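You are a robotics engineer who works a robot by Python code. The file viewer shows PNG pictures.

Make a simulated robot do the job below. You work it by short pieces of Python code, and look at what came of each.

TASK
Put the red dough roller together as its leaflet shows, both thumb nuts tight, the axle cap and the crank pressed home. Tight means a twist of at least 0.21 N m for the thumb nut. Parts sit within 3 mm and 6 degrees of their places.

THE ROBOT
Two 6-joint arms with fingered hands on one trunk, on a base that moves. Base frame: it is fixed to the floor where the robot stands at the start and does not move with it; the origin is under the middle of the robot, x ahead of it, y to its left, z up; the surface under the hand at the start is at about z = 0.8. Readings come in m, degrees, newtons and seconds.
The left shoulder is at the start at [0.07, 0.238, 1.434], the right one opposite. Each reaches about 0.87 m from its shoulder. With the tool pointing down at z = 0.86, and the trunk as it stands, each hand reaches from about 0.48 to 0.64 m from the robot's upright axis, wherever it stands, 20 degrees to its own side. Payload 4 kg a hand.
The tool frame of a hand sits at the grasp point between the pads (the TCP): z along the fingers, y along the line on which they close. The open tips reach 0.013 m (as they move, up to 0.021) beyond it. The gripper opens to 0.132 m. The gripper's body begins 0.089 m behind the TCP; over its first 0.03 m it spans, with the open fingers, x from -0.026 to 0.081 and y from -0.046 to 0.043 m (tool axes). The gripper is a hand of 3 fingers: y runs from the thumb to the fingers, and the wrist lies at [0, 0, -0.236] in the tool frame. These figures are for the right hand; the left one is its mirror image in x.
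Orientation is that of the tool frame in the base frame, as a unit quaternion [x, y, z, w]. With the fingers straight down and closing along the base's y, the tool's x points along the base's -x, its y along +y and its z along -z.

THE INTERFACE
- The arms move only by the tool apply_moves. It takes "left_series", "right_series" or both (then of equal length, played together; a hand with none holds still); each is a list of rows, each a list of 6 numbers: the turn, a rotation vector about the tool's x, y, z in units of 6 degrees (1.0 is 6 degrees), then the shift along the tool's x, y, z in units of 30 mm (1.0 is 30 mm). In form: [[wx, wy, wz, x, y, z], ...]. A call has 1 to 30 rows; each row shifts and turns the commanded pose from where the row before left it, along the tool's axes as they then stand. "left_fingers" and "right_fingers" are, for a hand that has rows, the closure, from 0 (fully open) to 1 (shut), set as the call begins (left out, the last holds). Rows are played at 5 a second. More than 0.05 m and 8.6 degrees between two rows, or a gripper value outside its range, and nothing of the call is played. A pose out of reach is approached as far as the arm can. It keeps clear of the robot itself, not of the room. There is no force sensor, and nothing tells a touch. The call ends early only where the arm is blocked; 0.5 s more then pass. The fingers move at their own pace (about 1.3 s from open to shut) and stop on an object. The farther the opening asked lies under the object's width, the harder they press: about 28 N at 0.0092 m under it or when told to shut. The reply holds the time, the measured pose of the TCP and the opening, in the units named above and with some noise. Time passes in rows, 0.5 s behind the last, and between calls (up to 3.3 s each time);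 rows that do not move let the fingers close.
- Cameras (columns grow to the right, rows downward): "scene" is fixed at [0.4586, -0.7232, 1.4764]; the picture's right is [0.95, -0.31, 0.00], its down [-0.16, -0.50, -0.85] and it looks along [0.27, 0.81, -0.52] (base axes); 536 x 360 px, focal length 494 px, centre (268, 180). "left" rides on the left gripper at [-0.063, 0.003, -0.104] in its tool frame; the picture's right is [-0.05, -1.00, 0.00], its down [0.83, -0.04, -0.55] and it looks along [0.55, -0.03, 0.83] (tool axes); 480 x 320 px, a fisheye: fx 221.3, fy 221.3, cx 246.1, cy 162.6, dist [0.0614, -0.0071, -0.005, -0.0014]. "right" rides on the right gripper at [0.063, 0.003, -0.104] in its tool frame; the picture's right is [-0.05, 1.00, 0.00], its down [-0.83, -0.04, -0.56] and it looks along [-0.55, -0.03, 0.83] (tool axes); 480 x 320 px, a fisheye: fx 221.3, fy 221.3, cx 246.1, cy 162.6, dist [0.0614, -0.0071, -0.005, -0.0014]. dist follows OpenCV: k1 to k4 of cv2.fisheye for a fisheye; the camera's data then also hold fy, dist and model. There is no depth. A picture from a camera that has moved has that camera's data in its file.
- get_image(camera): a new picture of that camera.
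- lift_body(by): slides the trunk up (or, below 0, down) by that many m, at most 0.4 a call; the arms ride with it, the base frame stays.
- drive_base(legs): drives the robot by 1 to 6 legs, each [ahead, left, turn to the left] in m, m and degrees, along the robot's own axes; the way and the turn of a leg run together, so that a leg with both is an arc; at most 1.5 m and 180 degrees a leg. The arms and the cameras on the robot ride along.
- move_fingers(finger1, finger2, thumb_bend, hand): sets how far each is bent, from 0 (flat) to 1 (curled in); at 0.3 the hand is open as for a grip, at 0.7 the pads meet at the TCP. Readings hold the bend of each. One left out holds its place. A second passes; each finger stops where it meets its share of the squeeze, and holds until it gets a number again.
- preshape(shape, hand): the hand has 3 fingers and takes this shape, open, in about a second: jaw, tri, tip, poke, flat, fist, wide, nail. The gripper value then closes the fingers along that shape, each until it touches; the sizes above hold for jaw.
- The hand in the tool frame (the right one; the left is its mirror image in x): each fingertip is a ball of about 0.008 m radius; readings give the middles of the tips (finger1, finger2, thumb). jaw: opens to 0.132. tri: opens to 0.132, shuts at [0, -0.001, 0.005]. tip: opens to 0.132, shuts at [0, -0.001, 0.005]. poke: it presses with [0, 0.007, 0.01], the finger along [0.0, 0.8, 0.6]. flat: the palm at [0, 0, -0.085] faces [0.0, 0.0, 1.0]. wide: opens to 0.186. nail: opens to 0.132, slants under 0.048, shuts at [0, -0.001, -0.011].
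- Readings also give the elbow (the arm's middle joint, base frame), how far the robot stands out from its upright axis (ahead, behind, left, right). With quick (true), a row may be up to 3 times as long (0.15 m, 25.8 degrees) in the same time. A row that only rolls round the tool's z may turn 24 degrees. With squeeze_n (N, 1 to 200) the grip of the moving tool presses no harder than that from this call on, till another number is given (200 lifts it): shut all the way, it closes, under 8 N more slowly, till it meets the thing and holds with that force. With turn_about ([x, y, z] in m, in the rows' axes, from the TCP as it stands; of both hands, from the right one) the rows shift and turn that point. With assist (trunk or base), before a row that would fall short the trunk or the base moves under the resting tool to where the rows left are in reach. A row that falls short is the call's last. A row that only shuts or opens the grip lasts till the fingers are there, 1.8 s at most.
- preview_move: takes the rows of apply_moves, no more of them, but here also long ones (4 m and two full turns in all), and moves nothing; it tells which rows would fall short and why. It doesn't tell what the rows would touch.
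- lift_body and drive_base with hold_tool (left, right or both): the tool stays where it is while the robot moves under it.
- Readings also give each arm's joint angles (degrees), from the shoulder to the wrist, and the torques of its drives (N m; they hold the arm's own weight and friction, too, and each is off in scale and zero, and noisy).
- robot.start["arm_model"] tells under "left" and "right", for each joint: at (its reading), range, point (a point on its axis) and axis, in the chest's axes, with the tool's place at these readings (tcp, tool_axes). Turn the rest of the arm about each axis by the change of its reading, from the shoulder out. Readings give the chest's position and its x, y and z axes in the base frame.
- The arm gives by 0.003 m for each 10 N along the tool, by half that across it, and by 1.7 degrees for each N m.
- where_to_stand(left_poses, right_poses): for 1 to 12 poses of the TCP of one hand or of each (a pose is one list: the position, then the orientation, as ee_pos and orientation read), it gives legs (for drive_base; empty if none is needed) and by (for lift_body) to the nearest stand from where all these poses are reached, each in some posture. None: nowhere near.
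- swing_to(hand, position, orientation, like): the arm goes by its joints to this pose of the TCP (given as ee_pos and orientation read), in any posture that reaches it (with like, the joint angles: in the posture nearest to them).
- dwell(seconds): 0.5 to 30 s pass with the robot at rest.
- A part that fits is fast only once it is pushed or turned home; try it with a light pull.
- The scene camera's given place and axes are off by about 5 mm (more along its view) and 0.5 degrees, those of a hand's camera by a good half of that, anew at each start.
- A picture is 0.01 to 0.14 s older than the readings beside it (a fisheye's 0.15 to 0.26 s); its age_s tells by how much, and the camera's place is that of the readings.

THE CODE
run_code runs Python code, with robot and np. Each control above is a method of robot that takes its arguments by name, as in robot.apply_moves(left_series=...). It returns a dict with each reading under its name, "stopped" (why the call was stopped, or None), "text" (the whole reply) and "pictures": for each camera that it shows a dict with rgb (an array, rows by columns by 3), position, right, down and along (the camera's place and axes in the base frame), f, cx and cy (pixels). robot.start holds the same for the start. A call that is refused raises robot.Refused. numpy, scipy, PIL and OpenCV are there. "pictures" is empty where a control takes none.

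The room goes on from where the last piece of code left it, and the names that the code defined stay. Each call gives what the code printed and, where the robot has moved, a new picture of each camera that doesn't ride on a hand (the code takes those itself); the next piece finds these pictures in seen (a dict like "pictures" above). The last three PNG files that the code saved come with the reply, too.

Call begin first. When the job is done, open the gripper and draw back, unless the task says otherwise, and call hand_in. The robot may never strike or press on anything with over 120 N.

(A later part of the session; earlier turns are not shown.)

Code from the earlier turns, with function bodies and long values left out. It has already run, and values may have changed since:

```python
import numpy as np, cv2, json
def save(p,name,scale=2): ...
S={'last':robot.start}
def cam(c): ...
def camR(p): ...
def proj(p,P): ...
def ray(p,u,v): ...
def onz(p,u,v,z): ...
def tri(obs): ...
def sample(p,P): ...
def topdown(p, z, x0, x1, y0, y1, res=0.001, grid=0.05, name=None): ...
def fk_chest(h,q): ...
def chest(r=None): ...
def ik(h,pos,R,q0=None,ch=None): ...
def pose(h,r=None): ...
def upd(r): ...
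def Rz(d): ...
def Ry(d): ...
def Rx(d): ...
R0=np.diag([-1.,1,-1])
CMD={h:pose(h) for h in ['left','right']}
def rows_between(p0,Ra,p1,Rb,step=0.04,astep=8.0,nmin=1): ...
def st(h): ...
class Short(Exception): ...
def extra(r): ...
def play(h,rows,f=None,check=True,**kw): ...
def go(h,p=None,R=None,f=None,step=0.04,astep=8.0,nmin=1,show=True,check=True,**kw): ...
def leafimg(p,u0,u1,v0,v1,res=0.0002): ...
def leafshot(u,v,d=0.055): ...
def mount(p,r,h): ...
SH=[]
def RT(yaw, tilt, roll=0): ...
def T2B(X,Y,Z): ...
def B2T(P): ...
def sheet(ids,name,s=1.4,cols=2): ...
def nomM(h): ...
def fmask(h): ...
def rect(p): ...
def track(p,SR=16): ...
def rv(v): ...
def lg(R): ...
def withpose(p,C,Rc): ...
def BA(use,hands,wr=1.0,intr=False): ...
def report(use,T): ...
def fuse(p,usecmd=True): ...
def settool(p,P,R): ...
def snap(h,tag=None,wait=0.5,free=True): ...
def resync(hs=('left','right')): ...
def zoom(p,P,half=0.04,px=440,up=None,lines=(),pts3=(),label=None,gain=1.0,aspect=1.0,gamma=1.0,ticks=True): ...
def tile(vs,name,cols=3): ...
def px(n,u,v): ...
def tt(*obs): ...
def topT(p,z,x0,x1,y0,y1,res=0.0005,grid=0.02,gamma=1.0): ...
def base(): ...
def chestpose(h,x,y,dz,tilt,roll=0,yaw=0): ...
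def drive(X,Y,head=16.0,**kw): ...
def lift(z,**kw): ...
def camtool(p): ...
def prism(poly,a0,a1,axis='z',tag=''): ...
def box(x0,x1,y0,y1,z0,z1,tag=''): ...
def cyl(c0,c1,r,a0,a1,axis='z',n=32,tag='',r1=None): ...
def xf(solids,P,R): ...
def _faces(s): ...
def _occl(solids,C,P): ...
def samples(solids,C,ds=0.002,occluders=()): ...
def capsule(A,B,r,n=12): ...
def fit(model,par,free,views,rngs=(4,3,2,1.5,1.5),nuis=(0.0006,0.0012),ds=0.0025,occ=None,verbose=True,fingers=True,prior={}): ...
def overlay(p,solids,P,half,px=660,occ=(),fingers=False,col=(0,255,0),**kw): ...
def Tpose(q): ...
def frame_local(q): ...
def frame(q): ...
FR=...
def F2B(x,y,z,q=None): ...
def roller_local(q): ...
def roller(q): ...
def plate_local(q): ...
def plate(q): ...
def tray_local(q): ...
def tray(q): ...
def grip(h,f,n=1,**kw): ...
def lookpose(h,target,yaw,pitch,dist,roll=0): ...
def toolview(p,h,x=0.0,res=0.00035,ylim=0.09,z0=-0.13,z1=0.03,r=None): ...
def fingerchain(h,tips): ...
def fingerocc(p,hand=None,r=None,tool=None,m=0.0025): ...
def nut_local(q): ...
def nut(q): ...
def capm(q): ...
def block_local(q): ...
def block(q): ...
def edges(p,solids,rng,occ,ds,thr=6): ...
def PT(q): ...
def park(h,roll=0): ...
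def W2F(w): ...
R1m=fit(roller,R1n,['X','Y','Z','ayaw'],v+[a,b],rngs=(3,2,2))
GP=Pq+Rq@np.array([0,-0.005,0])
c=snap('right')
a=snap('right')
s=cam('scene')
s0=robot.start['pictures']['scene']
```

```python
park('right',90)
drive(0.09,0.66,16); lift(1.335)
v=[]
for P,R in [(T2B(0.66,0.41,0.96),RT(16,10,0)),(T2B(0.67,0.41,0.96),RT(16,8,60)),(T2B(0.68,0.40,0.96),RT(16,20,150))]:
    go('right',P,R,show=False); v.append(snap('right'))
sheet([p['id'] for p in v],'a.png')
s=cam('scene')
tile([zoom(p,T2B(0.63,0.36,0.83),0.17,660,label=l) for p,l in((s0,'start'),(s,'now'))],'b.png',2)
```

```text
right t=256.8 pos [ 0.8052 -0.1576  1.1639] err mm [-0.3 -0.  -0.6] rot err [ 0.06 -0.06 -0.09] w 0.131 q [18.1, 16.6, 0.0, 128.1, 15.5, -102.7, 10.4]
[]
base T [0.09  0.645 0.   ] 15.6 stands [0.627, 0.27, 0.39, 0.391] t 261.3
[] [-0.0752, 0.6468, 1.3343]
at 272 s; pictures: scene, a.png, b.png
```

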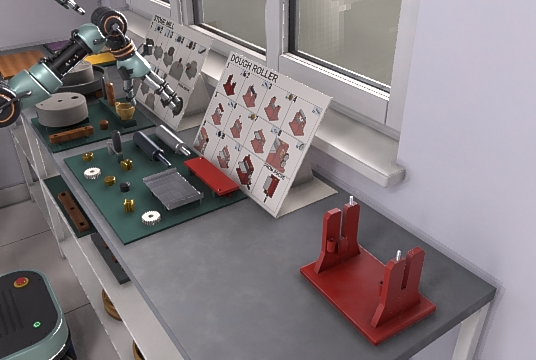

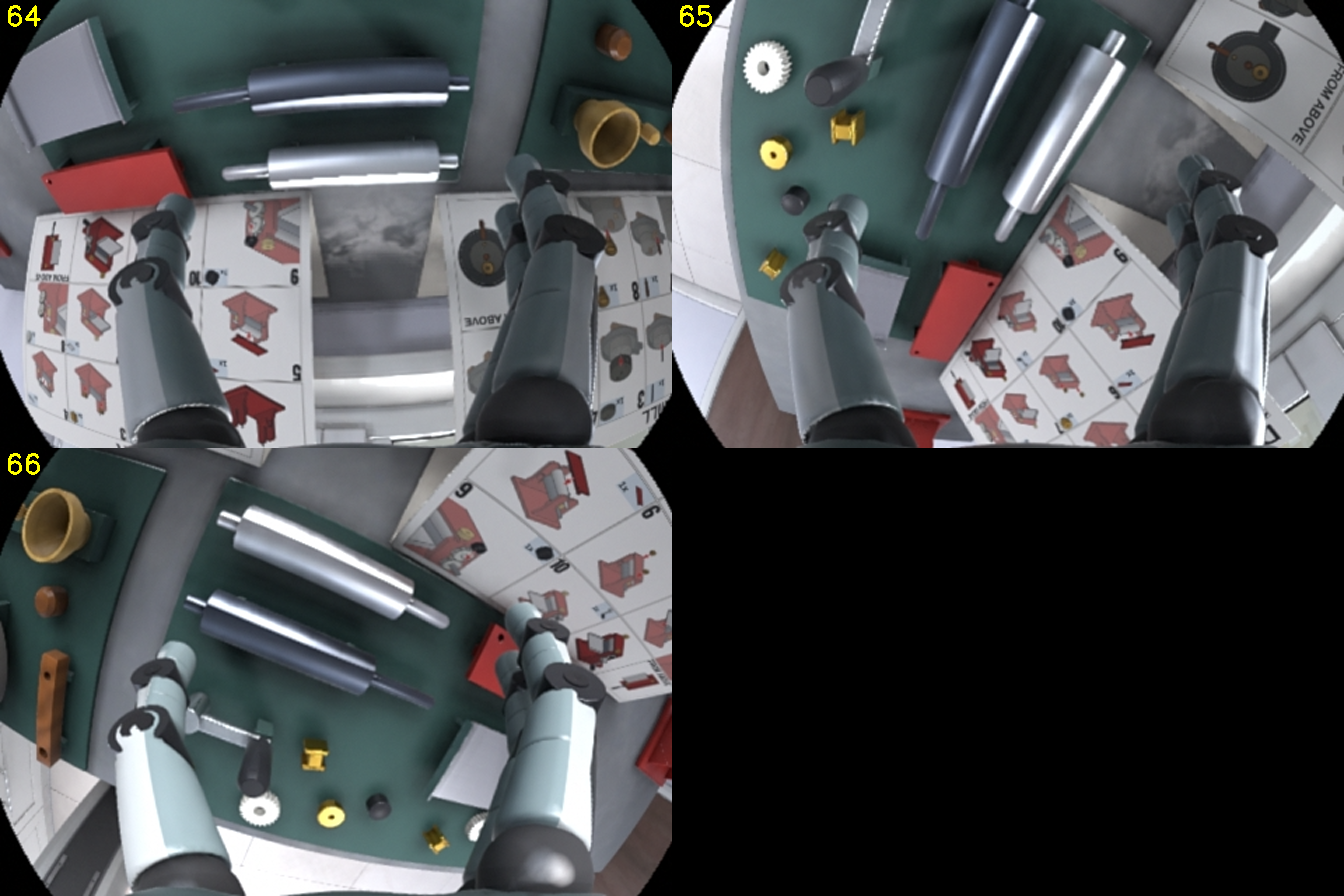

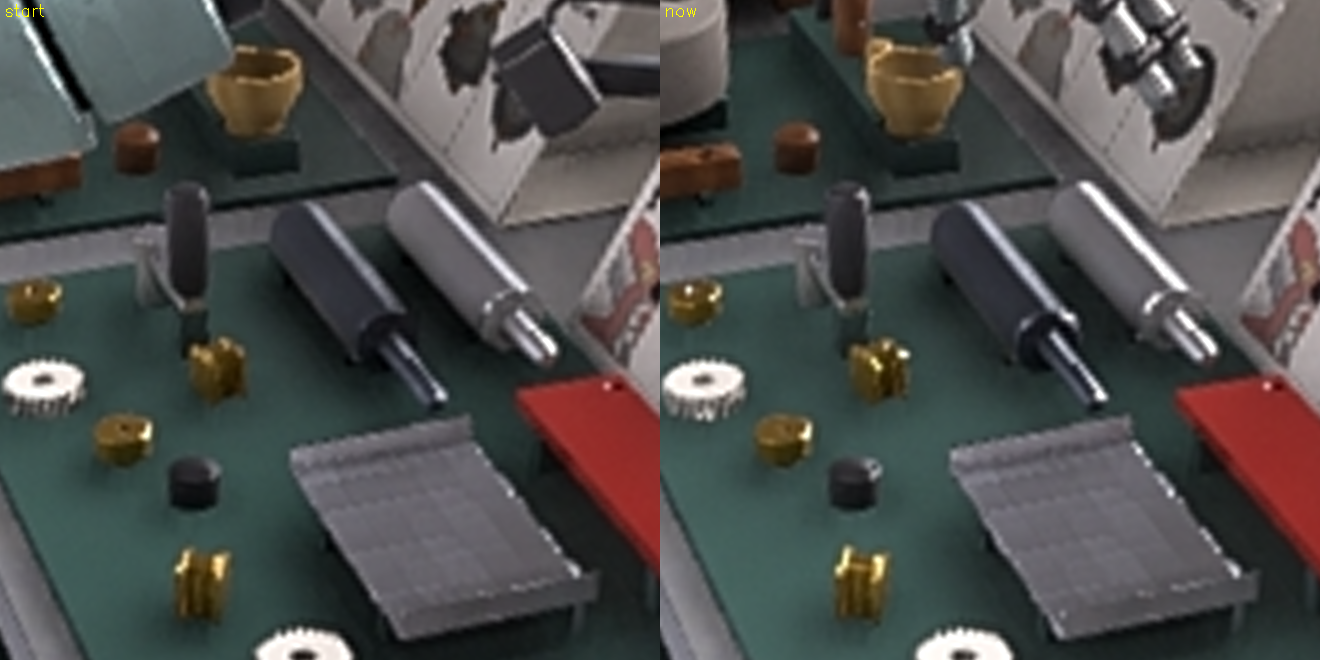

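```python
R1n=fit(roller,R1m,['X','Y','Z','ayaw'],v,rngs=(6,4,3,2,2))
Pq,Rq=Tpose(R1n); GP=Pq+Rq@np.array([0,-0.005,0]); GP[2]=0.830; GR=Rq@R0@Rz(90)
go('right',GP+[0,0,0.125],RT(16,8,90),f=W2F(0.047),show=False)
go('right',GP+[0,0,0.09],GR,show=False); a=snap('right')
go('right',GP+[0,0,0.045],GR,step=0.02,show=False); b=snap('right')
R1m=fit(roller,R1n,['X','Y','Z','ayaw'],v+[a,b],rngs=(3,2,2))
Pq,Rq=Tpose(R1m); GP=Pq+Rq@np.array([0,-0.005,0]); GP[2]=0.830
go('right',GP,Rq@R0@Rz(90),step=0.012)
def inhand_roller(p,q0):
    P,R=p['tool']; c=B2T(P+R@np.array([0.005,0,-0.001]))
    q=fit(roller,dict(q0,X=c[0],Y=c[1],Z=c[2],ayaw=np.arctan2(R[1,1],R[0,1])-np.radians(15),ax=0,ay=0),['X','Y','Z','ayaw','ax'],[p],rngs=(6,4,3,2,2),nuis=(1e-5,1e-5),verbose=False,prior={'Y':0.001})
    Pq,Rq=Tpose(q); r=p['r']
    print('t',r['time'],'in tool',np.round(R.T@(Pq-P)*1000,1),'axis',np.round(R.T@Rq[:,1],4),'w',r['right_gripper_width'],r['right_bend'],r['right_fingertips'],r['right_joint torques'])
    return q
inhand_roller(snap('right'),R1m)
r=grip('right',1.0,3,squeeze_n=200); inhand_roller(snap('right',free=False),R1m); print(r['text'])
go('right',GP+[0,0,0.008],step=0.004,show=False)
for i in range(4): inhand_roller(snap('right',wait=1.5),R1m)
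```

```text
X=653.56(0.39) Y=414.76(0.40) Z=828.95(0.46) ayaw=1.42(0.07)
n [217, 198, 231] med|r| [0.37, 0.38, 0.42] nuis mm [[0.0, 0.1, 0.3], [0.4, -0.4, -0.4], [-0.4, 0.2, 0.1]]
X=653.88(0.30) Y=414.67(0.30) Z=829.33(0.37) ayaw=1.33(0.05)
n [219, 198, 229, 195, 194] med|r| [0.4, 0.35, 0.43, 0.38, 0.44] nuis mm [[0.3, 0.2, 0.5], [0.7, -0.4, -0.2], [-0.2, 0.2, 0.3], [-0.6, 0.0, -0.1], [-0.1, -0.1, -0.5]]
right t=278.0 pos [0.526  0.5647 0.8289] err mm [ 0.3 -0.3 -1.1] rot err [ 0.09 -0.07 -0.07] w 0.0468 q [26.4, 0.9, 0.0, 70.0, 0.9, -96.3, -0.8]
t 278.5 in tool [ 6.7  0.7 -1.6] axis [ 1.     -0.0007 -0.0072] w 0.0468 [0.56, 0.56, 0.56] [[0.0122, 0.031, 0.0049], [-0.012, 0.0312, 0.0052], [-0.0002, -0.0334, 0.0046]] [11.96, 0.4, -0.13, 6.31, -0.07, 0.01, 0.2]
t 281.1 in tool [ 6.4  0.8 -2.1] axis [ 1.     -0.0005 -0.0069] w 0.0312 [0.61, 0.61, 0.61] [[0.0117, 0.0227, 0.0051], [-0.0126, 0.0229, 0.0054], [0.0001, -0.0237, 0.0034]] [14.7, -0.37, 0.25, 7.19, -0.03, 0.56, 0.2]
time: 280.6
left_ee_pos: [0.3831, 1.0662, 1.1164]
left_orientation: [-0.127, 0.925, 0.049, 0.356]
left_gripper_width: 0.1319
left_shape: jaw
left_bend: [0.3, 0.3, 0.3]
left_fingertips: [[-0.0118, 0.0739, 0.0048], [0.0117, 0.0741, 0.0045], [-0.0004, -0.0747, 0.0033]]
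left_joint angles: [18.6, 16.2, 0.0, 128.0, 15.4, -103.0, 100.0]
left_joint torques: [8.77, 2.27, 0.58, 3.2, -0.1, 0.77, 0.04]
left_elbow: [0.0212, 1.0153, 1.0543]
right_ee_pos: [0.5253, 0.5634, 0.8286]
right_orientation: [0.6, 0.8, 0.001, 0.0]
right_gripper_width: 0.0312
right_shape: jaw
right_bend: [0.61, 0.61, 0.61]
right_fingertips: [[0.0117, 0.0227, 0.0051], [-0.0126, 0.0229, 0.0054], [0.0001, -0.0237, 0.0034]]
right_joint angles: [26.5, 0.9, 0.0, 69.8, 0.9, -96.2, -0.8]
right_joint torques: [14.47, -0.46, -0.23, 6.79, -0.18, 0.38, 0.26]
right_elbow: [0.2166, 0.4781, 1.0632]
right joints allow a turn about the tool's z of: [170.0, -170.0]
trunk travel left (down, up): [-0.78, 0.16]
robot x, y, heading: [-0.08, 0.6464, 15.6]
stands out: [0.621, 0.27, 0.389, 0.294]
chest position: [-0.075, 0.647, 1.3353]
chest axes: [[0.962, 0.273, -0.0027], [-0.273, 0.962, -0.0002], [0.0025, 0.0009, 1.0]]
t 284.3 in tool [ 6.7  0.9 -2.1] axis [ 1.     -0.     -0.0075] w 0.0312 [0.61, 0.61, 0.61] [[0.0117, 0.0227, 0.0051], [-0.0126, 0.0229, 0.0054], [0.0001, -0.0237, 0.0034]] [14.19, 0.09, -0.07, 7.46, -0.04, 0.03, 0.2]
t 285.8 in tool [ 6.7  0.9 -2.1] axis [ 1.      0.     -0.0076] w 0.0312 [0.61, 0.61, 0.61] [[0.0117, 0.0227, 0.0051], [-0.0126, 0.0229, 0.0054], [0.0001, -0.0237, 0.0034]] [13.89, 0.36, -0.16, 7.45, -0.09, -0.04, 0.2]
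t 287.3 in tool [ 6.7  0.9 -2.1] axis [ 1.     -0.0002 -0.0055] w 0.0313 [0.61, 0.61, 0.61] [[0.0117, 0.0227, 0.0051], [-0.0126, 0.0229, 0.0054], [0.0001, -0.0237, 0.0034]] [13.73, -0.27, 0.06, 7.46, -0.1, 0.02, 0.18]
t 288.8 in tool [ 6.6  0.9 -2.1] axis [ 1.     -0.0003 -0.0057] w 0.0313 [0.61, 0.61, 0.61] [[0.0117, 0.0227, 0.0051], [-0.0126, 0.0229, 0.0054], [0.0001, -0.0237, 0.0034]] [14.09, 0.01, -0.23, 7.5, -0.04, 0.01, 0.2]
at 289 s; pictures: scene
```

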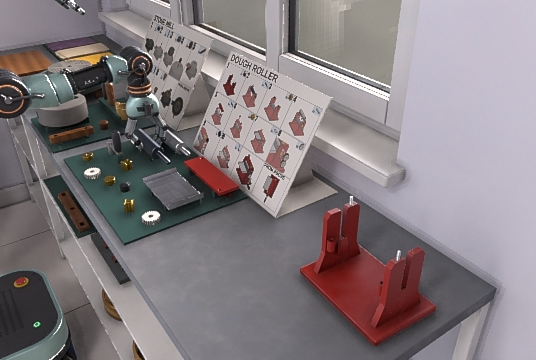

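```python
inhand_roller(snap('right'),R1m)
for dz,stp in ((0.027,0.02),(0.008,0.02),(0.027,0.01),(0.04,0.007)):
    go('right',GP+[0,0,dz],step=stp,show=False); inhand_roller(snap('right'),R1m)
    if S['last']['right_gripper_width']<0.025: break
```

```text
t 289.3 in tool [ 6.6  0.9 -2.1] axis [ 1.     -0.0001 -0.0058] w 0.0313 [0.61, 0.61, 0.61] [[0.0117, 0.0227, 0.0051], [-0.0126, 0.0229, 0.0054], [0.0001, -0.0237, 0.0034]] [13.73, 0.26, -0.12, 7.39, -0.08, 0.01, 0.18]
t 290.5 in tool [ 6.7  0.9 -2.1] axis [ 1.     -0.0003 -0.0052] w 0.0313 [0.61, 0.61, 0.61] [[0.0117, 0.0227, 0.0051], [-0.0126, 0.0229, 0.0054], [0.0001, -0.0237, 0.0034]] [14.16, -0.05, -0.23, 7.21, -0.07, -0.06, 0.2]
t 291.6 in tool [ 6.6  0.9 -2.1] axis [ 1.     -0.0001 -0.0053] w 0.0313 [0.61, 0.61, 0.61] [[0.0117, 0.0227, 0.0051], [-0.0126, 0.0229, 0.0054], [0.0001, -0.0237, 0.0034]] [14.15, 0.62, 0.09, 7.53, -0.1, 0.01, 0.18]
t 292.8 in tool [ 6.8  0.9 -2.2] axis [ 1.     -0.0003 -0.0053] w 0.0313 [0.61, 0.61, 0.61] [[0.0117, 0.0227, 0.0051], [-0.0126, 0.0229, 0.0054], [0.0001, -0.0237, 0.0034]] [13.97, 0.3, -0.07, 7.29, -0.1, 0.0, 0.18]
t 294.1 in tool [ 6.7  0.8 -2.2] axis [ 1.     -0.0008 -0.0048] w 0.0312 [0.61, 0.61, 0.61] [[0.0117, 0.0227, 0.0051], [-0.0126, 0.0229, 0.0054], [0.0001, -0.0237, 0.0034]] [13.64, 0.11, -0.31, 7.48, -0.11, 0.04, 0.19]
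at 294 s; pictures: scene
```

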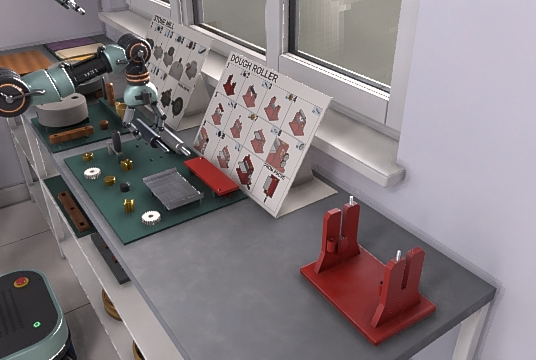

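```python
HOLD={'right':0.0312,'left':None}
class Lost(Exception): pass
def upd(r):
    S['last']=r
    if r.get('stopped'): print('STOPPED:',r['stopped'])
    for h,w in HOLD.items():
        if w is not None and r[h+'_gripper_width']<w-0.004:
            HOLD[h]=None; raise Lost('%s width %.4f'%(h,r[h+'_gripper_width']))
    return r
for dz in (0.06,0.085,0.105):
    go('right',GP+[0,0,dz],step=0.008,show=False); inhand_roller(snap('right'),R1m)
go('right',T2B(0.69,0.41,0.96),RT(16,0,90),step=0.01)
lift(1.39); inhand_roller(snap('right'),R1m)
drive(0.175,-0.09,16)
a=snap('right'); q=inhand_roller(a,R1m); save(a,'a.png'); st('right')
```

```text
t 295.6 in tool [ 6.4  0.8 -2.1] axis [ 1.     -0.002  -0.0065] w 0.0312 [0.61, 0.61, 0.61] [[0.0117, 0.0227, 0.0051], [-0.0126, 0.0229, 0.0054], [0.0001, -0.0237, 0.0034]] [14.35, 0.55, -0.03, 6.92, -0.07, 0.01, 0.19]
t 297.2 in tool [ 6.2  0.8 -2.1] axis [ 1.     -0.0028 -0.0084] w 0.0312 [0.61, 0.61, 0.61] [[0.0117, 0.0227, 0.0051], [-0.0126, 0.0229, 0.0054], [0.0001, -0.0237, 0.0034]] [14.23, -0.13, -0.13, 7.26, -0.07, -0.08, 0.21]
t 298.7 in tool [ 6.1  0.8 -2.1] axis [ 1.     -0.0026 -0.0078] w 0.0312 [0.61, 0.61, 0.61] [[0.0117, 0.0227, 0.0051], [-0.0126, 0.0229, 0.0054], [0.0001, -0.0237, 0.0034]] [13.92, -0.36, -0.46, 7.03, -0.07, 0.03, 0.17]
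right t=300.1 pos [0.5593 0.5747 0.9602] err mm [-1.1  0.1  0.2] rot err [-0.12 -0.34 -0.31] w 0.0312 q [37.5, 0.7, 0.0, 76.2, 0.4, -113.3, -0.2]
[] [-0.0741, 0.648, 1.3887]
t 301.9 in tool [ 5.3  0.7 -1. ] axis [ 1.     -0.0067 -0.0047] w 0.0312 [0.61, 0.61, 0.61] [[0.0117, 0.0227, 0.0051], [-0.0126, 0.0229, 0.0054], [0.0001, -0.0237, 0.0034]] [16.38, -0.35, 0.25, 6.77, -0.12, 0.04, 0.18]
[]
base T [ 0.1883 -0.0903  0.    ] 16.8 stands [0.656, 0.27, 0.391, 0.293] t 306.1
t 306.6 in tool [ 6.  -0.5 -2.1] axis [ 1.      0.0034 -0.0054] w 0.0313 [0.62, 0.62, 0.61] [[0.0124, 0.0213, 0.004], [-0.0128, 0.022, 0.0039], [-0.0003, -0.0232, 0.0034]] [16.24, -0.17, -0.2, 7.11, -0.09, -0.04, 0.22]
right t=306.6 pos [ 0.8445 -0.0976  1.016 ] err mm [0.1 0.  0.2] rot err [-0.   -0.03  0.08] w 0.0313 q [37.6, 0.7, 0.0, 76.4, 0.4, -113.5, -0.2]
at 307 s; pictures: scene, a.png
```

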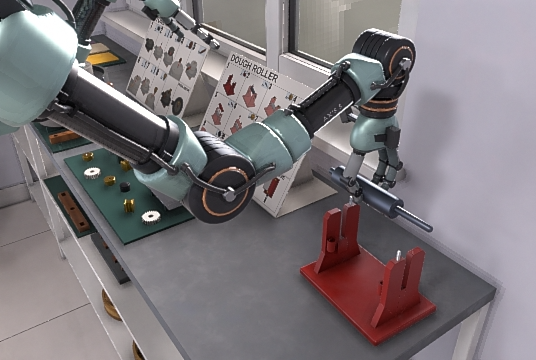

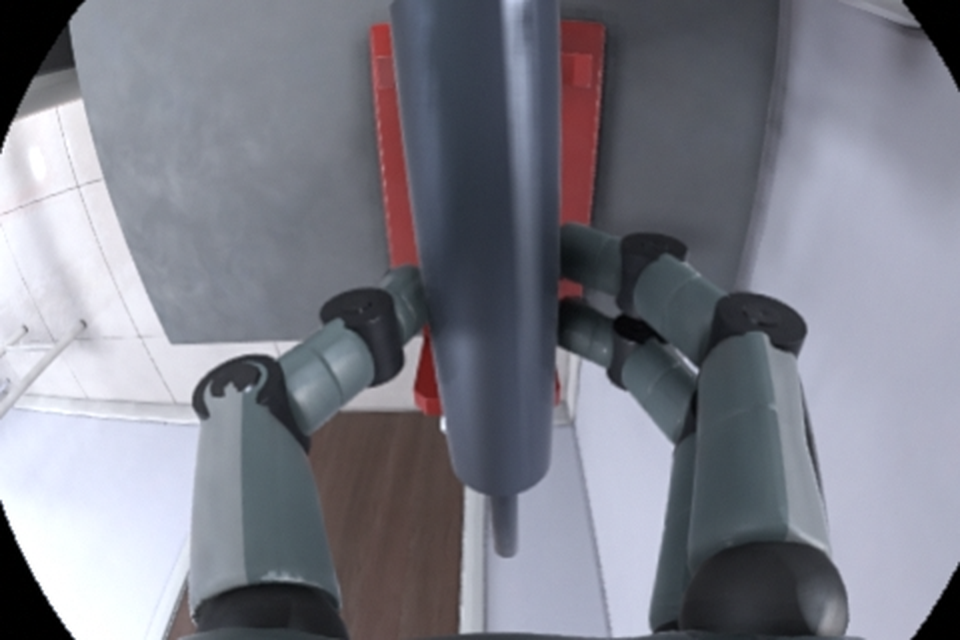

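```python
tg=T2B(0.786,-0.337,0.94)
for yaw in (-50,-35,-20):
  for pitch,roll in ((5,180),(20,180),(20,0),(35,0)):
    P,R=lookpose('left',tg,yaw,pitch,0.30,roll); q,e=ik('left',P,R,[10,30,0,100,60,-70,-100 if roll else 100]); print(yaw,pitch,roll,B2T(P),q,round(e,1))
```

```text
-50 5 180 [ 0.7065 -0.1686  0.9494] [   7.4815  -23.        0.       85.0464   27.5313  -74.0957 -165.4705] 14.2
-50 20 180 [ 0.7102 -0.1765  0.9973] [  19.2298  -23.        0.       82.4877   19.9316  -90.0006 -155.4247] 51.9
-50 20 0 [ 0.7137 -0.18    1.0102] [  9.527  -15.1765   0.      59.4925  99.5671 -67.185  -32.3786] 0.0
-50 35 0 [ 0.7239 -0.2018  1.0525] [  5.2089 -22.2122   0.      82.3357  67.6241 -64.2155  -4.8881] 0.0
-35 5 180 [ 0.6656 -0.1949  0.9494] [  -1.8871  -23.        0.       89.4989   34.9243  -66.9974 -164.625 ] 64.0
-35 20 180 [ 0.6713 -0.2016  0.9973] [  10.6471  -23.        0.       89.6181   24.2262  -86.6846 -148.2292] 97.8
-35 20 0 [ 0.6756 -0.2041  1.0102] [ -4.8397 -23.       0.      70.686  100.6722 -58.4596 -42.7408] 9.7
-35 35 0 [ 0.691  -0.2225  1.0525] [ -1.8445 -23.       0.      83.2543  76.2198 -59.341  -15.2564] 49.9
-20 5 180 [ 0.633  -0.2309  0.9494] [  -8.5193  -23.        0.       88.3522   44.9276  -58.5501 -168.0103] 117.4
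-20 20 180 [ 0.6402 -0.2359  0.9973] [   4.4967  -23.        0.       91.9977   28.8325  -81.925  -142.0009] 147.3
-20 20 0 [ 0.6449 -0.2372  1.0102] [ -3.2545 -23.       0.      56.7432 117.2002 -63.4433 -65.8484] 63.9
-20 35 0 [ 0.6646 -0.251   1.0525] [ -4.9769 -23.       0.      77.185   90.5737 -56.4357 -32.5357] 104.7
at 307 s; pictures: none, as the robot has not moved
```

```python
go('left',T2B(0.70,-0.02,1.13),RT(-25,70,0))
go('left',*lookpose('left',tg,-50,18,0.30,0))
b=snap('left'); a=snap('right')
def held(q,h,p=None):
    P,R=(p['tool'] if p is not None and p['hand']==h else pose(h,p['r'] if p else None))
    return P,R
Pr,Rr=a['tool']; c=B2T(Pr+Rr@np.array([0.006,-0.0005,-0.002]))
RH=dict(R1m,X=c[0],Y=c[1],Z=c[2],ayaw=np.radians(1.8+0.2),ax=0,ay=0)
FRl=fit(frame,FR,['X','Y','Z','ayaw'],[b],occ=roller(RH)+fingerocc(b,'right',tool=a['tool']),nuis=(1e-5,1e-5))
FRr=fit(frame,FR,['X','Y','Z','ayaw'],[a],occ=roller(RH),nuis=(1e-5,1e-5))
RHl=fit(roller,RH,['X','Y','Z','ayaw','ax'],[b],occ=fingerocc(b,'right',tool=a['tool']),nuis=(1e-5,1e-5),prior={'X':0.001,'Y':0.001,'Z':0.001}); print(RH)
tile([overlay(b,frame(FRl)+roller(RHl),tg,0.12,900,gamma=0.8,aspect=1.3)],'a.png',1)
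```

```text
Traceback (most recent call last):
  File "code57", line 2, in <module>
    go('left',T2B(0.70,-0.02,1.13),RT(-25,70,0))
    ~~^^^^^^^^^^^^^^^^^^^^^^^^^^^^^^^^^^^^^^^^^^
  File "code6", line 25, in go
    r=play(h,rows[i:i+30],f,check,**kw)
  File "code6", line 10, in play
    raise Short('PREVIEW: '+pv['text'])
Short: PREVIEW: left hand would fall short: row 6, 7 (row 6: the arm would meet the robot's body; short by 0.008 m and 2.0 degrees; the last pose is in reach with the trunk moved by -0.65 m; with assist the robot looks for a place from which the rows are in reach)
left fingertips at the last pose, as now bent (base frame): [[0.72, 0.225, 1.141], [0.713, 0.228, 1.118], [0.653, 0.092, 1.13]]
at 307 s; pictures: scene
```

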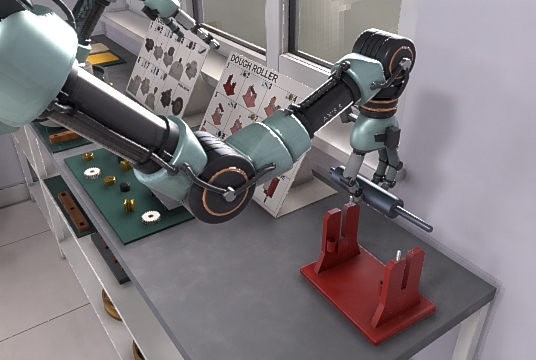

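```python
def canreach(h,P,R):
    p0,Ra=CMD[h]; rows=[list(map(float,x)) for x in rows_between(p0,Ra,np.array(P),R,0.06,12)]
    pv=robot.preview_move(**{h+'_series':rows[:30]}); return pv['text'].split('\n')[0][:200]
go('left',T2B(0.73,0.02,1.13),RT(-35,80,0))
P,R=lookpose('left',tg,-55,18,0.30,0); print(canreach('left',P,R))
go('left',P,R)
b=snap('left'); a=snap('right')
Pr,Rr=a['tool']; c=B2T(Pr+Rr@np.array([0.006,-0.0005,-0.002]))
RH=dict(R1m,X=c[0],Y=c[1],Z=c[2],ayaw=np.radians(1.8+0.2),ax=0,ay=0)
FRl=fit(frame,FR,['X','Y','Z','ayaw'],[b],occ=roller(RH)+fingerocc(b,'right',tool=a['tool']),nuis=(1e-5,1e-5))
FRr=fit(frame,FR,['X','Y','Z','ayaw'],[a],occ=roller(RH),nuis=(1e-5,1e-5))
RHl=fit(roller,RH,['X','Y','Z','ayaw','ax'],[b],occ=fingerocc(b,'right',tool=a['tool']),nuis=(1e-5,1e-5),prior={'X':0.001,'Y':0.001,'Z':0.001}); print(RH)
tile([overlay(b,frame(FRl)+roller(RHl),tg,0.12,900,gamma=0.8,aspect=1.3)],'a.png',1)
```

```text
left t=309.2 pos [0.6981 0.2101 1.131 ] err mm [-1.8  1.8  1. ] rot err [0.11 0.34 0.07] w 0.1319 q [-0.2, 10.4, 0.0, 114.8, 70.2, -57.4, 37.5]
left hand would fall short: row 4 (row 4: the arm would meet the robot's body; short by 0.059 m and 8.0 degrees; the last pose is in reach with the trunk moved by -0.7 m; with assist the robot looks f
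Traceback (most recent call last):
  File "code58", line 7, in <module>
    go('left',P,R)
    ~~^^^^^^^^^^^^
  File "code6", line 25, in go
    r=play(h,rows[i:i+30],f,check,**kw)
  File "code6", line 10, in play
    raise Short('PREVIEW: '+pv['text'])
Short: PREVIEW: left hand would fall short: row 5, 6 (row 5: the arm would meet the robot's body; short by 0.022 m and 3.0 degrees; the last pose is in reach with the trunk moved by -0.7 m; with assist the robot looks for a place from which the rows are in reach)
left fingertips at the last pose, as now bent (base frame): [[0.807, 0.063, 1.022], [0.811, 0.058, 0.999], [0.688, -0.025, 1.002]]
at 309 s; pictures: scene
```

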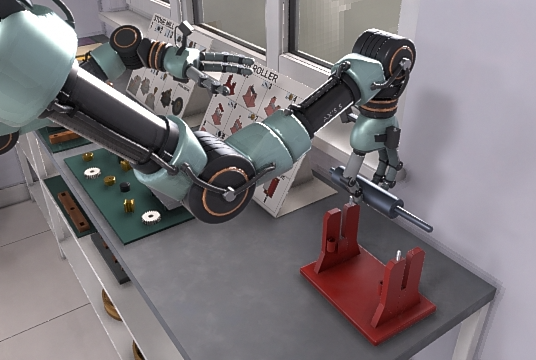

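```python
for yaw in (-65,-55,-45):
  for pitch in (12,22):
    for d in (0.30,0.34,0.38):
      P,R=lookpose('left',tg,yaw,pitch,d,0); q,e=ik('left',P,R); print(yaw,pitch,d,B2T(P),q.round(0),canreach('left',P,R)[:60])
```

```text
-65 12 0.3 [ 0.7554 -0.1587  0.9854] [ 38.  -9.   0.  11. 109. -84. -48.] left hand would fall short: row 4 (row 4: the arm is stretch
-65 12 0.34 [ 0.7486 -0.1202  0.9937] [ 38.  -6.   0.  11. 110. -89. -46.] left hand would fall short: row 4 (row 4: the arm is stretch
-65 12 0.38 [ 0.7418 -0.0817  1.0021] [ 38.  -2.   0.  11. 111. -94. -45.] left hand would fall short: row 4 (row 4: the arm is stretch
-65 22 0.3 [ 0.7573 -0.1692  1.0161] [ 37. -10.   0.  22. 101. -81. -38.] every row is in reach
-65 22 0.34 [ 0.7508 -0.1327  1.0311] [ 28.  -7.   0.  41. 100. -82. -27.] every row is in reach
-65 22 0.38 [ 0.7444 -0.0962  1.0461] [ 24.  -3.   0.  51. 101. -84. -20.] every row is in reach
-55 12 0.3 [ 0.7249 -0.1668  0.9854] [ 34. -11.   0.  11. 116. -84. -56.] left hand would fall short: row 4 (row 4: the arm would meet
-55 12 0.34 [ 0.7116 -0.13    0.9937] [ 21.  -8.   0.  36. 113. -82. -44.] every row is in reach
-55 12 0.38 [ 0.6982 -0.0932  1.0021] [ 14.  -5.   0.  48. 114. -83. -37.] every row is in reach
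-55 22 0.3 [ 0.7286 -0.1767  1.0161] [ 15. -13.   0.  55.  97. -70. -28.] left hand would fall short: row 3, 4 (row 3: the arm would m
-55 22 0.34 [ 0.7159 -0.1419  1.0311] [ 10. -10.   0.  66.  97. -72. -22.] left hand would fall short: row 4 (row 4: the arm would meet
-55 22 0.38 [ 0.7032 -0.107   1.0461] [  7.  -7.   0.  74.  99. -73. -17.] every row is in reach
-45 12 0.3 [ 0.6963 -0.1799  0.9854] [ 11. -15.   0.  44. 115. -72. -51.] left hand would fall short: row 3, 4, 5 (row 3: the arm woul
-45 12 0.34 [ 0.6767 -0.1461  0.9937] [  4. -13.   0.  57. 113. -72. -44.] left hand would fall short: row 3, 4 (row 3: the arm would m
-45 12 0.38 [ 0.6572 -0.1122  1.0021] [ -1. -10.   0.  66. 114. -73. -40.] every row is in reach
-45 22 0.3 [ 0.7016 -0.1892  1.0161] [  2. -19.   0.  70.  94. -62. -30.] left hand would fall short: row 3, 4 (row 3: the arm would m
-45 22 0.34 [ 0.6831 -0.157   1.0311] [ -3. -16.   0.  80.  94. -64. -24.] left hand would fall short: row 3, 4 (row 3: the arm would m
-45 22 0.38 [ 0.6645 -0.1249  1.0461] [ -7. -13.   0.  88.  94. -65. -19.] left hand would fall short: row 3 (row 3: the arm would meet
at 309 s; pictures: scene
```

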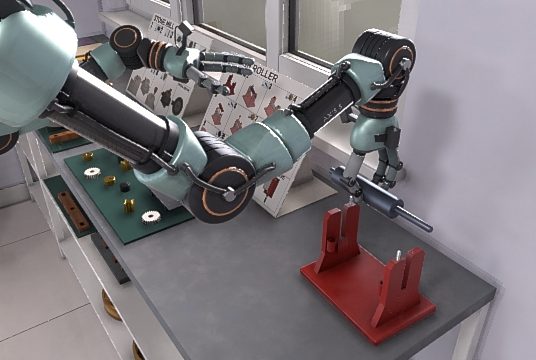

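```python
go('left',*lookpose('left',tg,-46,13,0.38,0))
b=snap('left'); a=snap('right'); s=cam('scene')
Pr,Rr=a['tool']; c=B2T(Pr+Rr@np.array([0.006,-0.0005,-0.002]))
RH=dict(R1m,X=c[0],Y=c[1],Z=c[2],ayaw=np.radians(1.8+0.2),ax=0,ay=0)
fo=fingerocc(b,'right',tool=a['tool'])
FRl=fit(frame,FR,['X','Y','Z','ayaw'],[b],occ=roller(RH)+fo,nuis=(1e-5,1e-5))
FRr=fit(frame,FR,['X','Y','Z','ayaw'],[a],occ=roller(RH),nuis=(1e-5,1e-5))
FRs=fit(frame,FR,['X','Y','Z','ayaw'],[s],occ=roller(RH)+fo,nuis=(1e-5,1e-5),ds=0.004)
print(RH)
tile([overlay(b,frame(FRl)+roller(RH),tg,0.12,660,gamma=0.8),overlay(s,frame(FRs)+roller(RH),tg,0.14,660,gamma=0.8)],'a.png',2)
```

```text
left t=311.0 pos [0.6678 0.0653 1.0091] err mm [-0.   1.2  2.5] rot err [-0.14 -0.07  0.03] w 0.1319 q [-1.7, -9.4, 0.0, 69.4, 112.2, -72.4, -36.4]
X=787.72(0.24) Y=-338.48(0.38) Z=814.21(0.21) ayaw=-0.70(0.07)
n [903] med|r| [0.27] nuis mm [[-0.0, 0.0, 0.0]]
X=786.68(0.09) Y=-336.84(0.25) Z=813.77(0.34) ayaw=-1.09(0.07)
n [225] med|r| [0.16] nuis mm [[-0.0, -0.0, 0.0]]
X=791.94(0.62) Y=-333.37(0.58) Z=811.03(0.76) ayaw=-0.82(0.09)
n [631] med|r| [0.25] nuis mm [[-0.0, -0.0, 0.0]]
{'X': np.float64(0.7895134451766251), 'Y': np.float64(-0.3078454507842108), 'Z': np.float64(1.017018508450681), 'ayaw': np.float64(0.03490658503988659), 'r': 0.018, 'L': np.float64(0.06993273084682446), 'ra': 0.006, 'yl': 0.09, 'yr': np.float64(0.1388855439619847), 'ax': 0, 'ay': 0}
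at 312 s; pictures: scene, a.png
```

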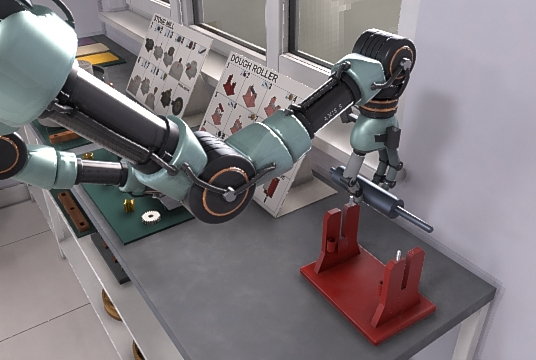

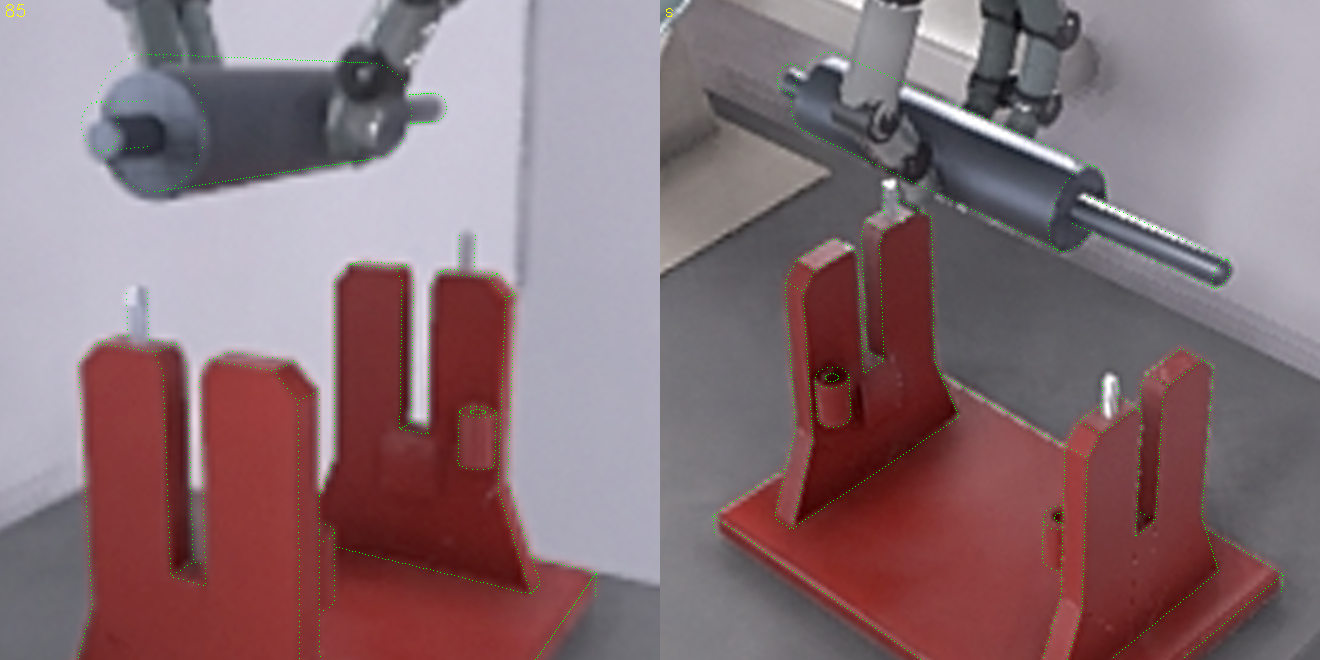

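```python
s_empty=robot.start['pictures']['scene']
_=fit(frame,FR,[],[dict(s_empty)],nuis=(0.005,0.009),ds=0.004,rngs=(5,4,3,2,1.5)); SC=S['fitviews'][0]
print(SC['position']-s_empty['position'],np.degrees(lg(camR(SC)@camR(s_empty).T)))
def scene(n=3):
    ims=[cam('scene') for i in range(n)]; p=withpose(ims[0],SC['position'],camR(SC)); p['rgb']=np.mean([i['rgb'] for i in ims],0).round().astype(np.uint8); return p
PLACED=[]   # solids in frame coordinates
def Fpose(q,fr=None):
    P,R=Tpose(fr or FR); return P+R@np.array([q['x'],q['y'],q['z']-FR['Z']]), R@rv([0,0,q['az']])@rv([q['ax'],q['ay'],0])@q.get('R',np.eye(3))
def toF(P,R,q):
    Pf,Rf=Tpose(FR); d=Rf.T@(P-Pf); Rl=Rf.T@R@q.get('R',np.eye(3)).T
    az=np.arctan2(Rl[1,0]-Rl[0,1],Rl[0,0]+Rl[1,1]); t=lg(rv([0,0,-az])@Rl)
    return dict(q,x=d[0],y=d[1],z=d[2]+FR['Z'],az=az,ax=t[0],ay=t[1])
def scene_solids(): return frame(FR)+[s for f,q in PLACED for s in xf(f(q),*Fpose(q))]
def relfit(local,q,free,views,occ=(),rngs=(4,3,2,1.5,1.5),nuis=(0.001,0.002),**kw):
    base_=scene_solids()
    return fit(lambda q:base_+xf(local(q),*Fpose(q)),q,free,views,rngs=rngs,occ=list(occ),nuis=nuis,**kw)
def show(local,q,P,half,name='a.png',px=660,cols=2,occ=(),gamma=0.8,**kw):
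    sol=scene_solids()+(xf(local(q),*Fpose(q)) if local else [])
    tile([overlay(p,sol,P,half,px,occ=occ,gamma=gamma,**kw) for p in S['fitviews']],name,cols)
def movepart(h,q,q2,**kw):
    # shift the commanded pose by the rigid motion that takes the part from q to q2
    P1,Ra=Fpose(q); P2,Rb=Fpose(q2); D=Rb@Ra.T; Pc,Rc=CMD[h]
    go(h,P2+D@(Pc-P1),D@Rc,**kw); return dict(q2)
q=toF(*Tpose(RH),RH); q=movepart('right',q,dict(q,x=0,y=0,z=0.985,az=0,ax=0,ay=0),step=0.015)
a=snap('right'); b=snap('left'); s=scene(); fo=fingerocc(a)
q=relfit(roller_local,q,['x','y','z','az','ax'],[a,b,s],occ=fo)
show(roller_local,q,F2B(0,0,0.95),0.12,occ=fo)
```

```text
n [645] med|r| [0.24] nuis mm [[-3.3, -4.9, 3.4]]
[-0.0033 -0.0049  0.0034] [ 0.1186  0.2573 -0.19  ]
right t=313.6 pos [ 0.848  -0.1284  0.9828] err mm [-0.8 -1.  -1. ] rot err [-0.22 -0.15 -0.04] w 0.0308 q [35.0, 4.3, 0.0, 74.4, 3.4, -109.0, 1.9]
x=-0.63(0.14) y=-0.74(0.24) z=983.22(0.15) az=-0.11(0.07) ax=-0.83(0.09)
n [407, 1098, 1180] med|r| [0.22, 0.28, 0.25] nuis mm [[0.4, -0.7, 0.5], [-0.8, 1.5, 0.4], [-0.3, -0.2, 0.1]]
at 315 s; pictures: scene, a.png
```

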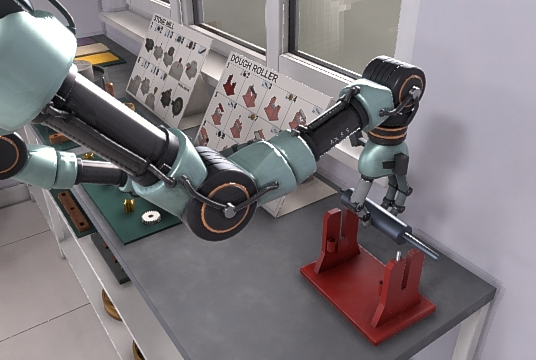

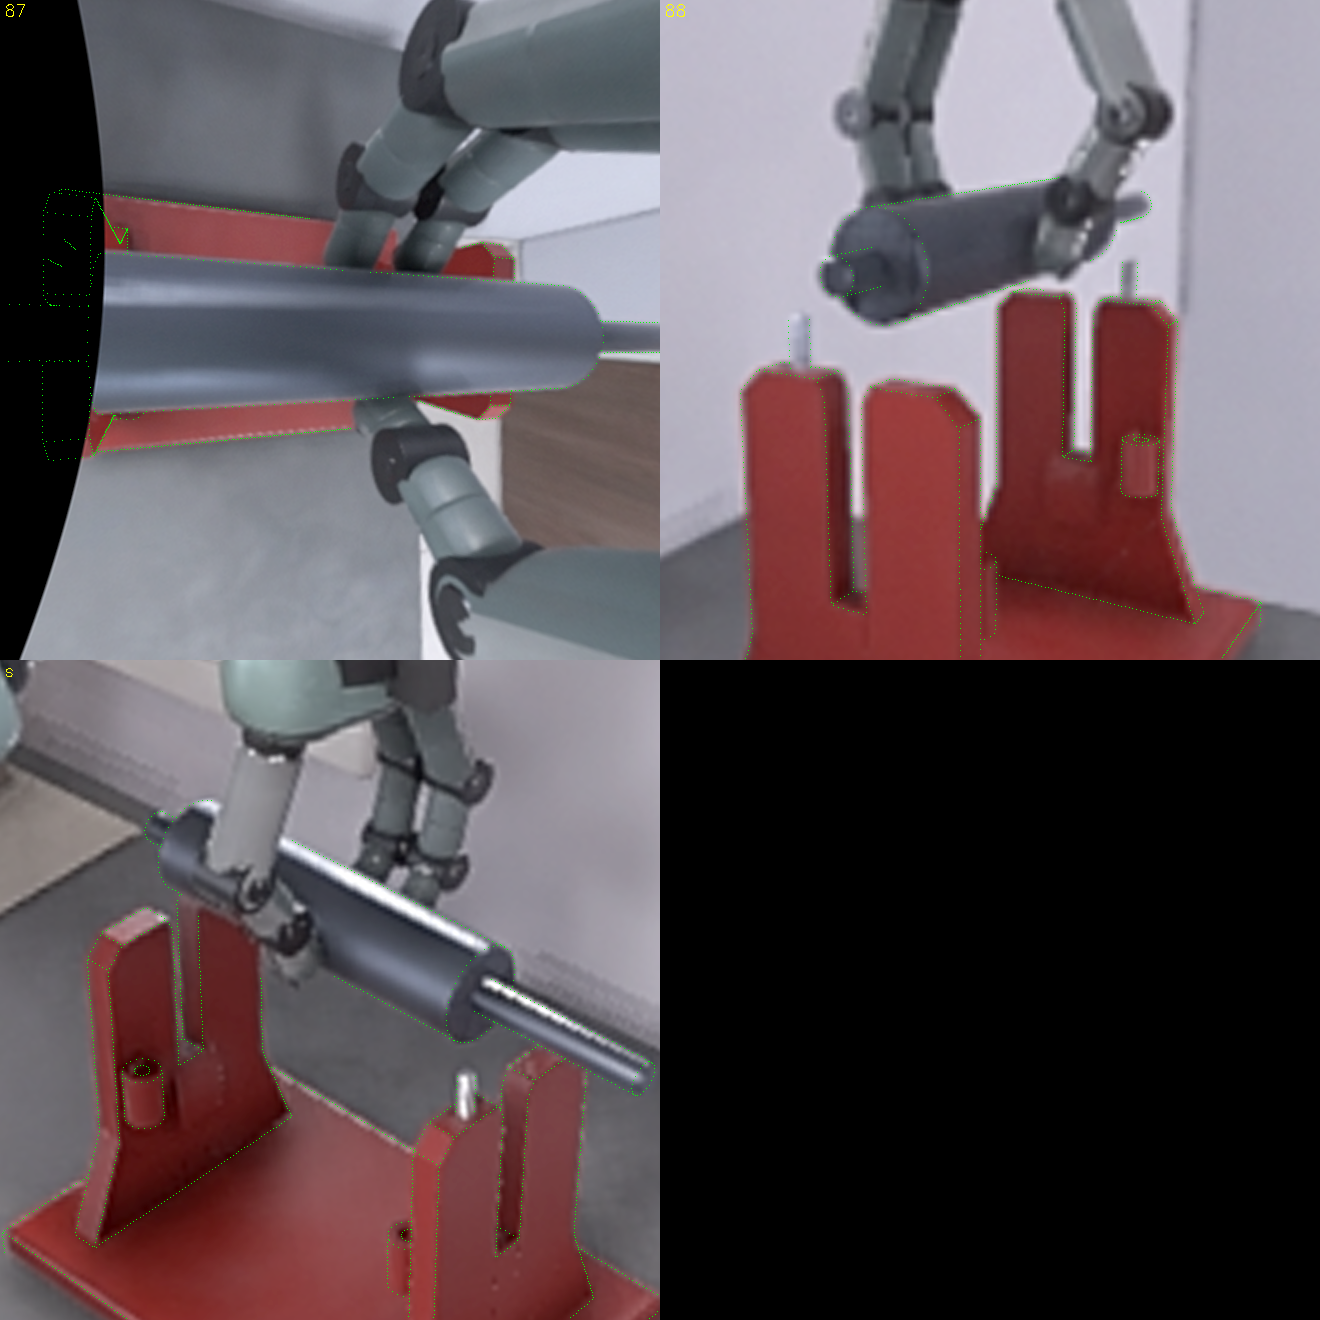

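```python
def look3(local,q,free=('x','y','z','az','ax'),h='right',o='left',**kw):
    a=snap(h,free=False); b=snap(o,wait=0); s=scene(); S['fo']=fingerocc(a)+fingerocc(b)
    print('w',S['last'][h+'_gripper_width'],'lag mm (base)',np.round((a['meas'][0]-CMD[h][0])*1000,1))
    return relfit(local,q,list(free),[a,b,s],occ=S['fo'],**kw)
q=movepart('right',q,dict(q,x=0,y=0,z=0.958,az=0,ax=0,ay=0),step=0.008); q=look3(roller_local,q)
q=movepart('right',q,dict(q,x=0,y=0,z=0.935,az=0,ax=0,ay=0),step=0.004); q=look3(roller_local,q)
show(roller_local,q,F2B(0,0,0.93),0.11,occ=S['fo'])
```

```text
right t=315.7 pos [ 0.8485 -0.1267  0.9592] err mm [-0.3 -0.   1.4] rot err [0.18 0.23 0.35] w 0.0312 q [34.2, 4.7, 0.0, 71.2, 4.8, -105.1, 1.4]
w 0.0312 lag mm (base) [0.3 0.1 1.1]
x=0.67(0.12) y=0.46(0.23) z=958.82(0.15) az=0.40(0.07) ax=0.59(0.10)
n [453, 1016, 1140] med|r| [0.22, 0.34, 0.27] nuis mm [[-0.8, -0.6, -0.8], [-0.7, 2.2, 0.1], [-0.1, -0.3, 0.3]]
right t=317.7 pos [ 0.8477 -0.1278  0.9345] err mm [-0.5 -0.5  0.4] rot err [0.1  0.3  0.17] w 0.0312 q [33.6, 4.3, 0.0, 67.9, 3.8, -101.3, 1.6]
w 0.0312 lag mm (base) [-0.5 -0.1 -0.1]
x=0.22(0.10) y=0.13(0.26) z=934.88(0.15) az=0.09(0.07) ax=0.13(0.10)
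n [501, 940, 1080] med|r| [0.27, 0.39, 0.28] nuis mm [[0.2, -0.8, -0.4], [0.1, 0.7, -0.4], [-0.2, -0.4, 0.1]]
at 318 s; pictures: scene, a.png
```

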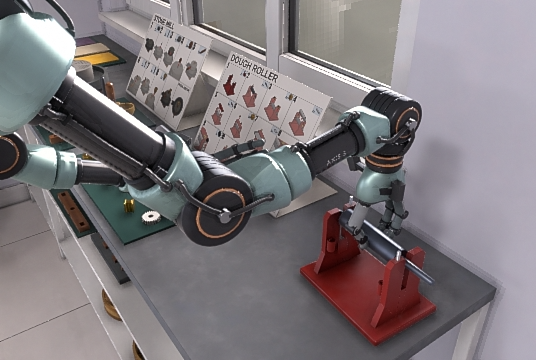

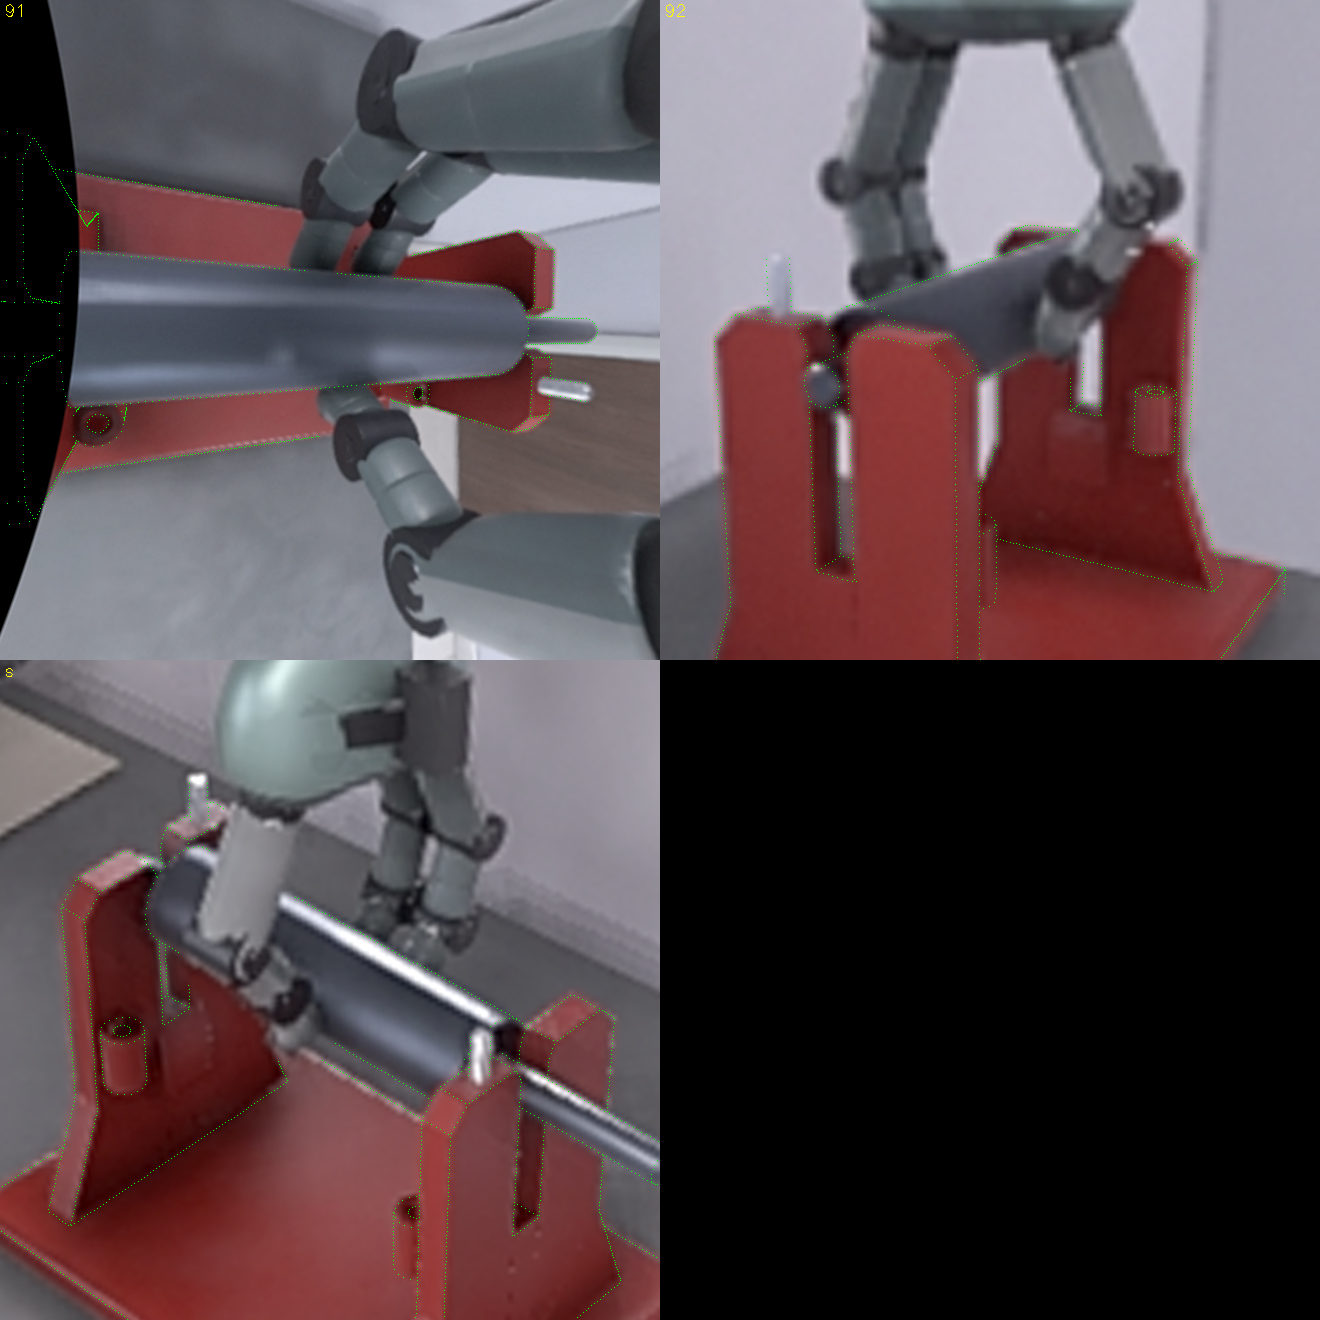

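```python
q=movepart('right',q,dict(q,x=0,y=0,z=0.902,az=0,ax=0,ay=0),step=0.005); q=look3(roller_local,q)
q=movepart('right',q,dict(q,x=0,y=0,z=0.8845,az=0,ax=0,ay=0),step=0.003); q=look3(roller_local,q)
show(roller_local,q,F2B(0,0,0.92),0.11,occ=S['fo'])
```

```text
right t=320.0 pos [ 0.8471 -0.1269  0.9001] err mm [-1.   0.6 -1.1] rot err [ 0.11 -0.01  0.26] w 0.031 q [32.7, 3.9, 0.0, 63.4, 3.3, -95.6, 1.5]
w 0.031 lag mm (base) [-1.3 -0.1 -0.3]
x=-0.69(0.09) y=0.28(0.33) z=901.40(0.18) az=-0.04(0.07) ax=-0.01(0.11)
n [540, 856, 1013] med|r| [0.31, 0.39, 0.27] nuis mm [[0.2, -0.5, -0.8], [0.2, 0.5, -0.3], [-0.3, -0.6, -0.1]]
right t=321.8 pos [ 0.8486 -0.1274  0.8855] err mm [-0.2  0.2  1.2] rot err [ 0.19 -0.08  0.22] w 0.031 q [33.0, 3.9, 0.0, 59.9, 3.2, -92.4, 1.3]
w 0.031 lag mm (base) [-0.7  0.3  0.7]
x=0.40(0.08) y=0.13(0.31) z=885.95(0.18) az=0.07(0.07) ax=0.23(0.12)
n [521, 825, 1033] med|r| [0.27, 0.34, 0.26] nuis mm [[-0.1, -1.3, -1.3], [0.1, 0.9, -0.1], [-0.3, -0.6, -0.1]]
at 322 s; pictures: scene, a.png
```

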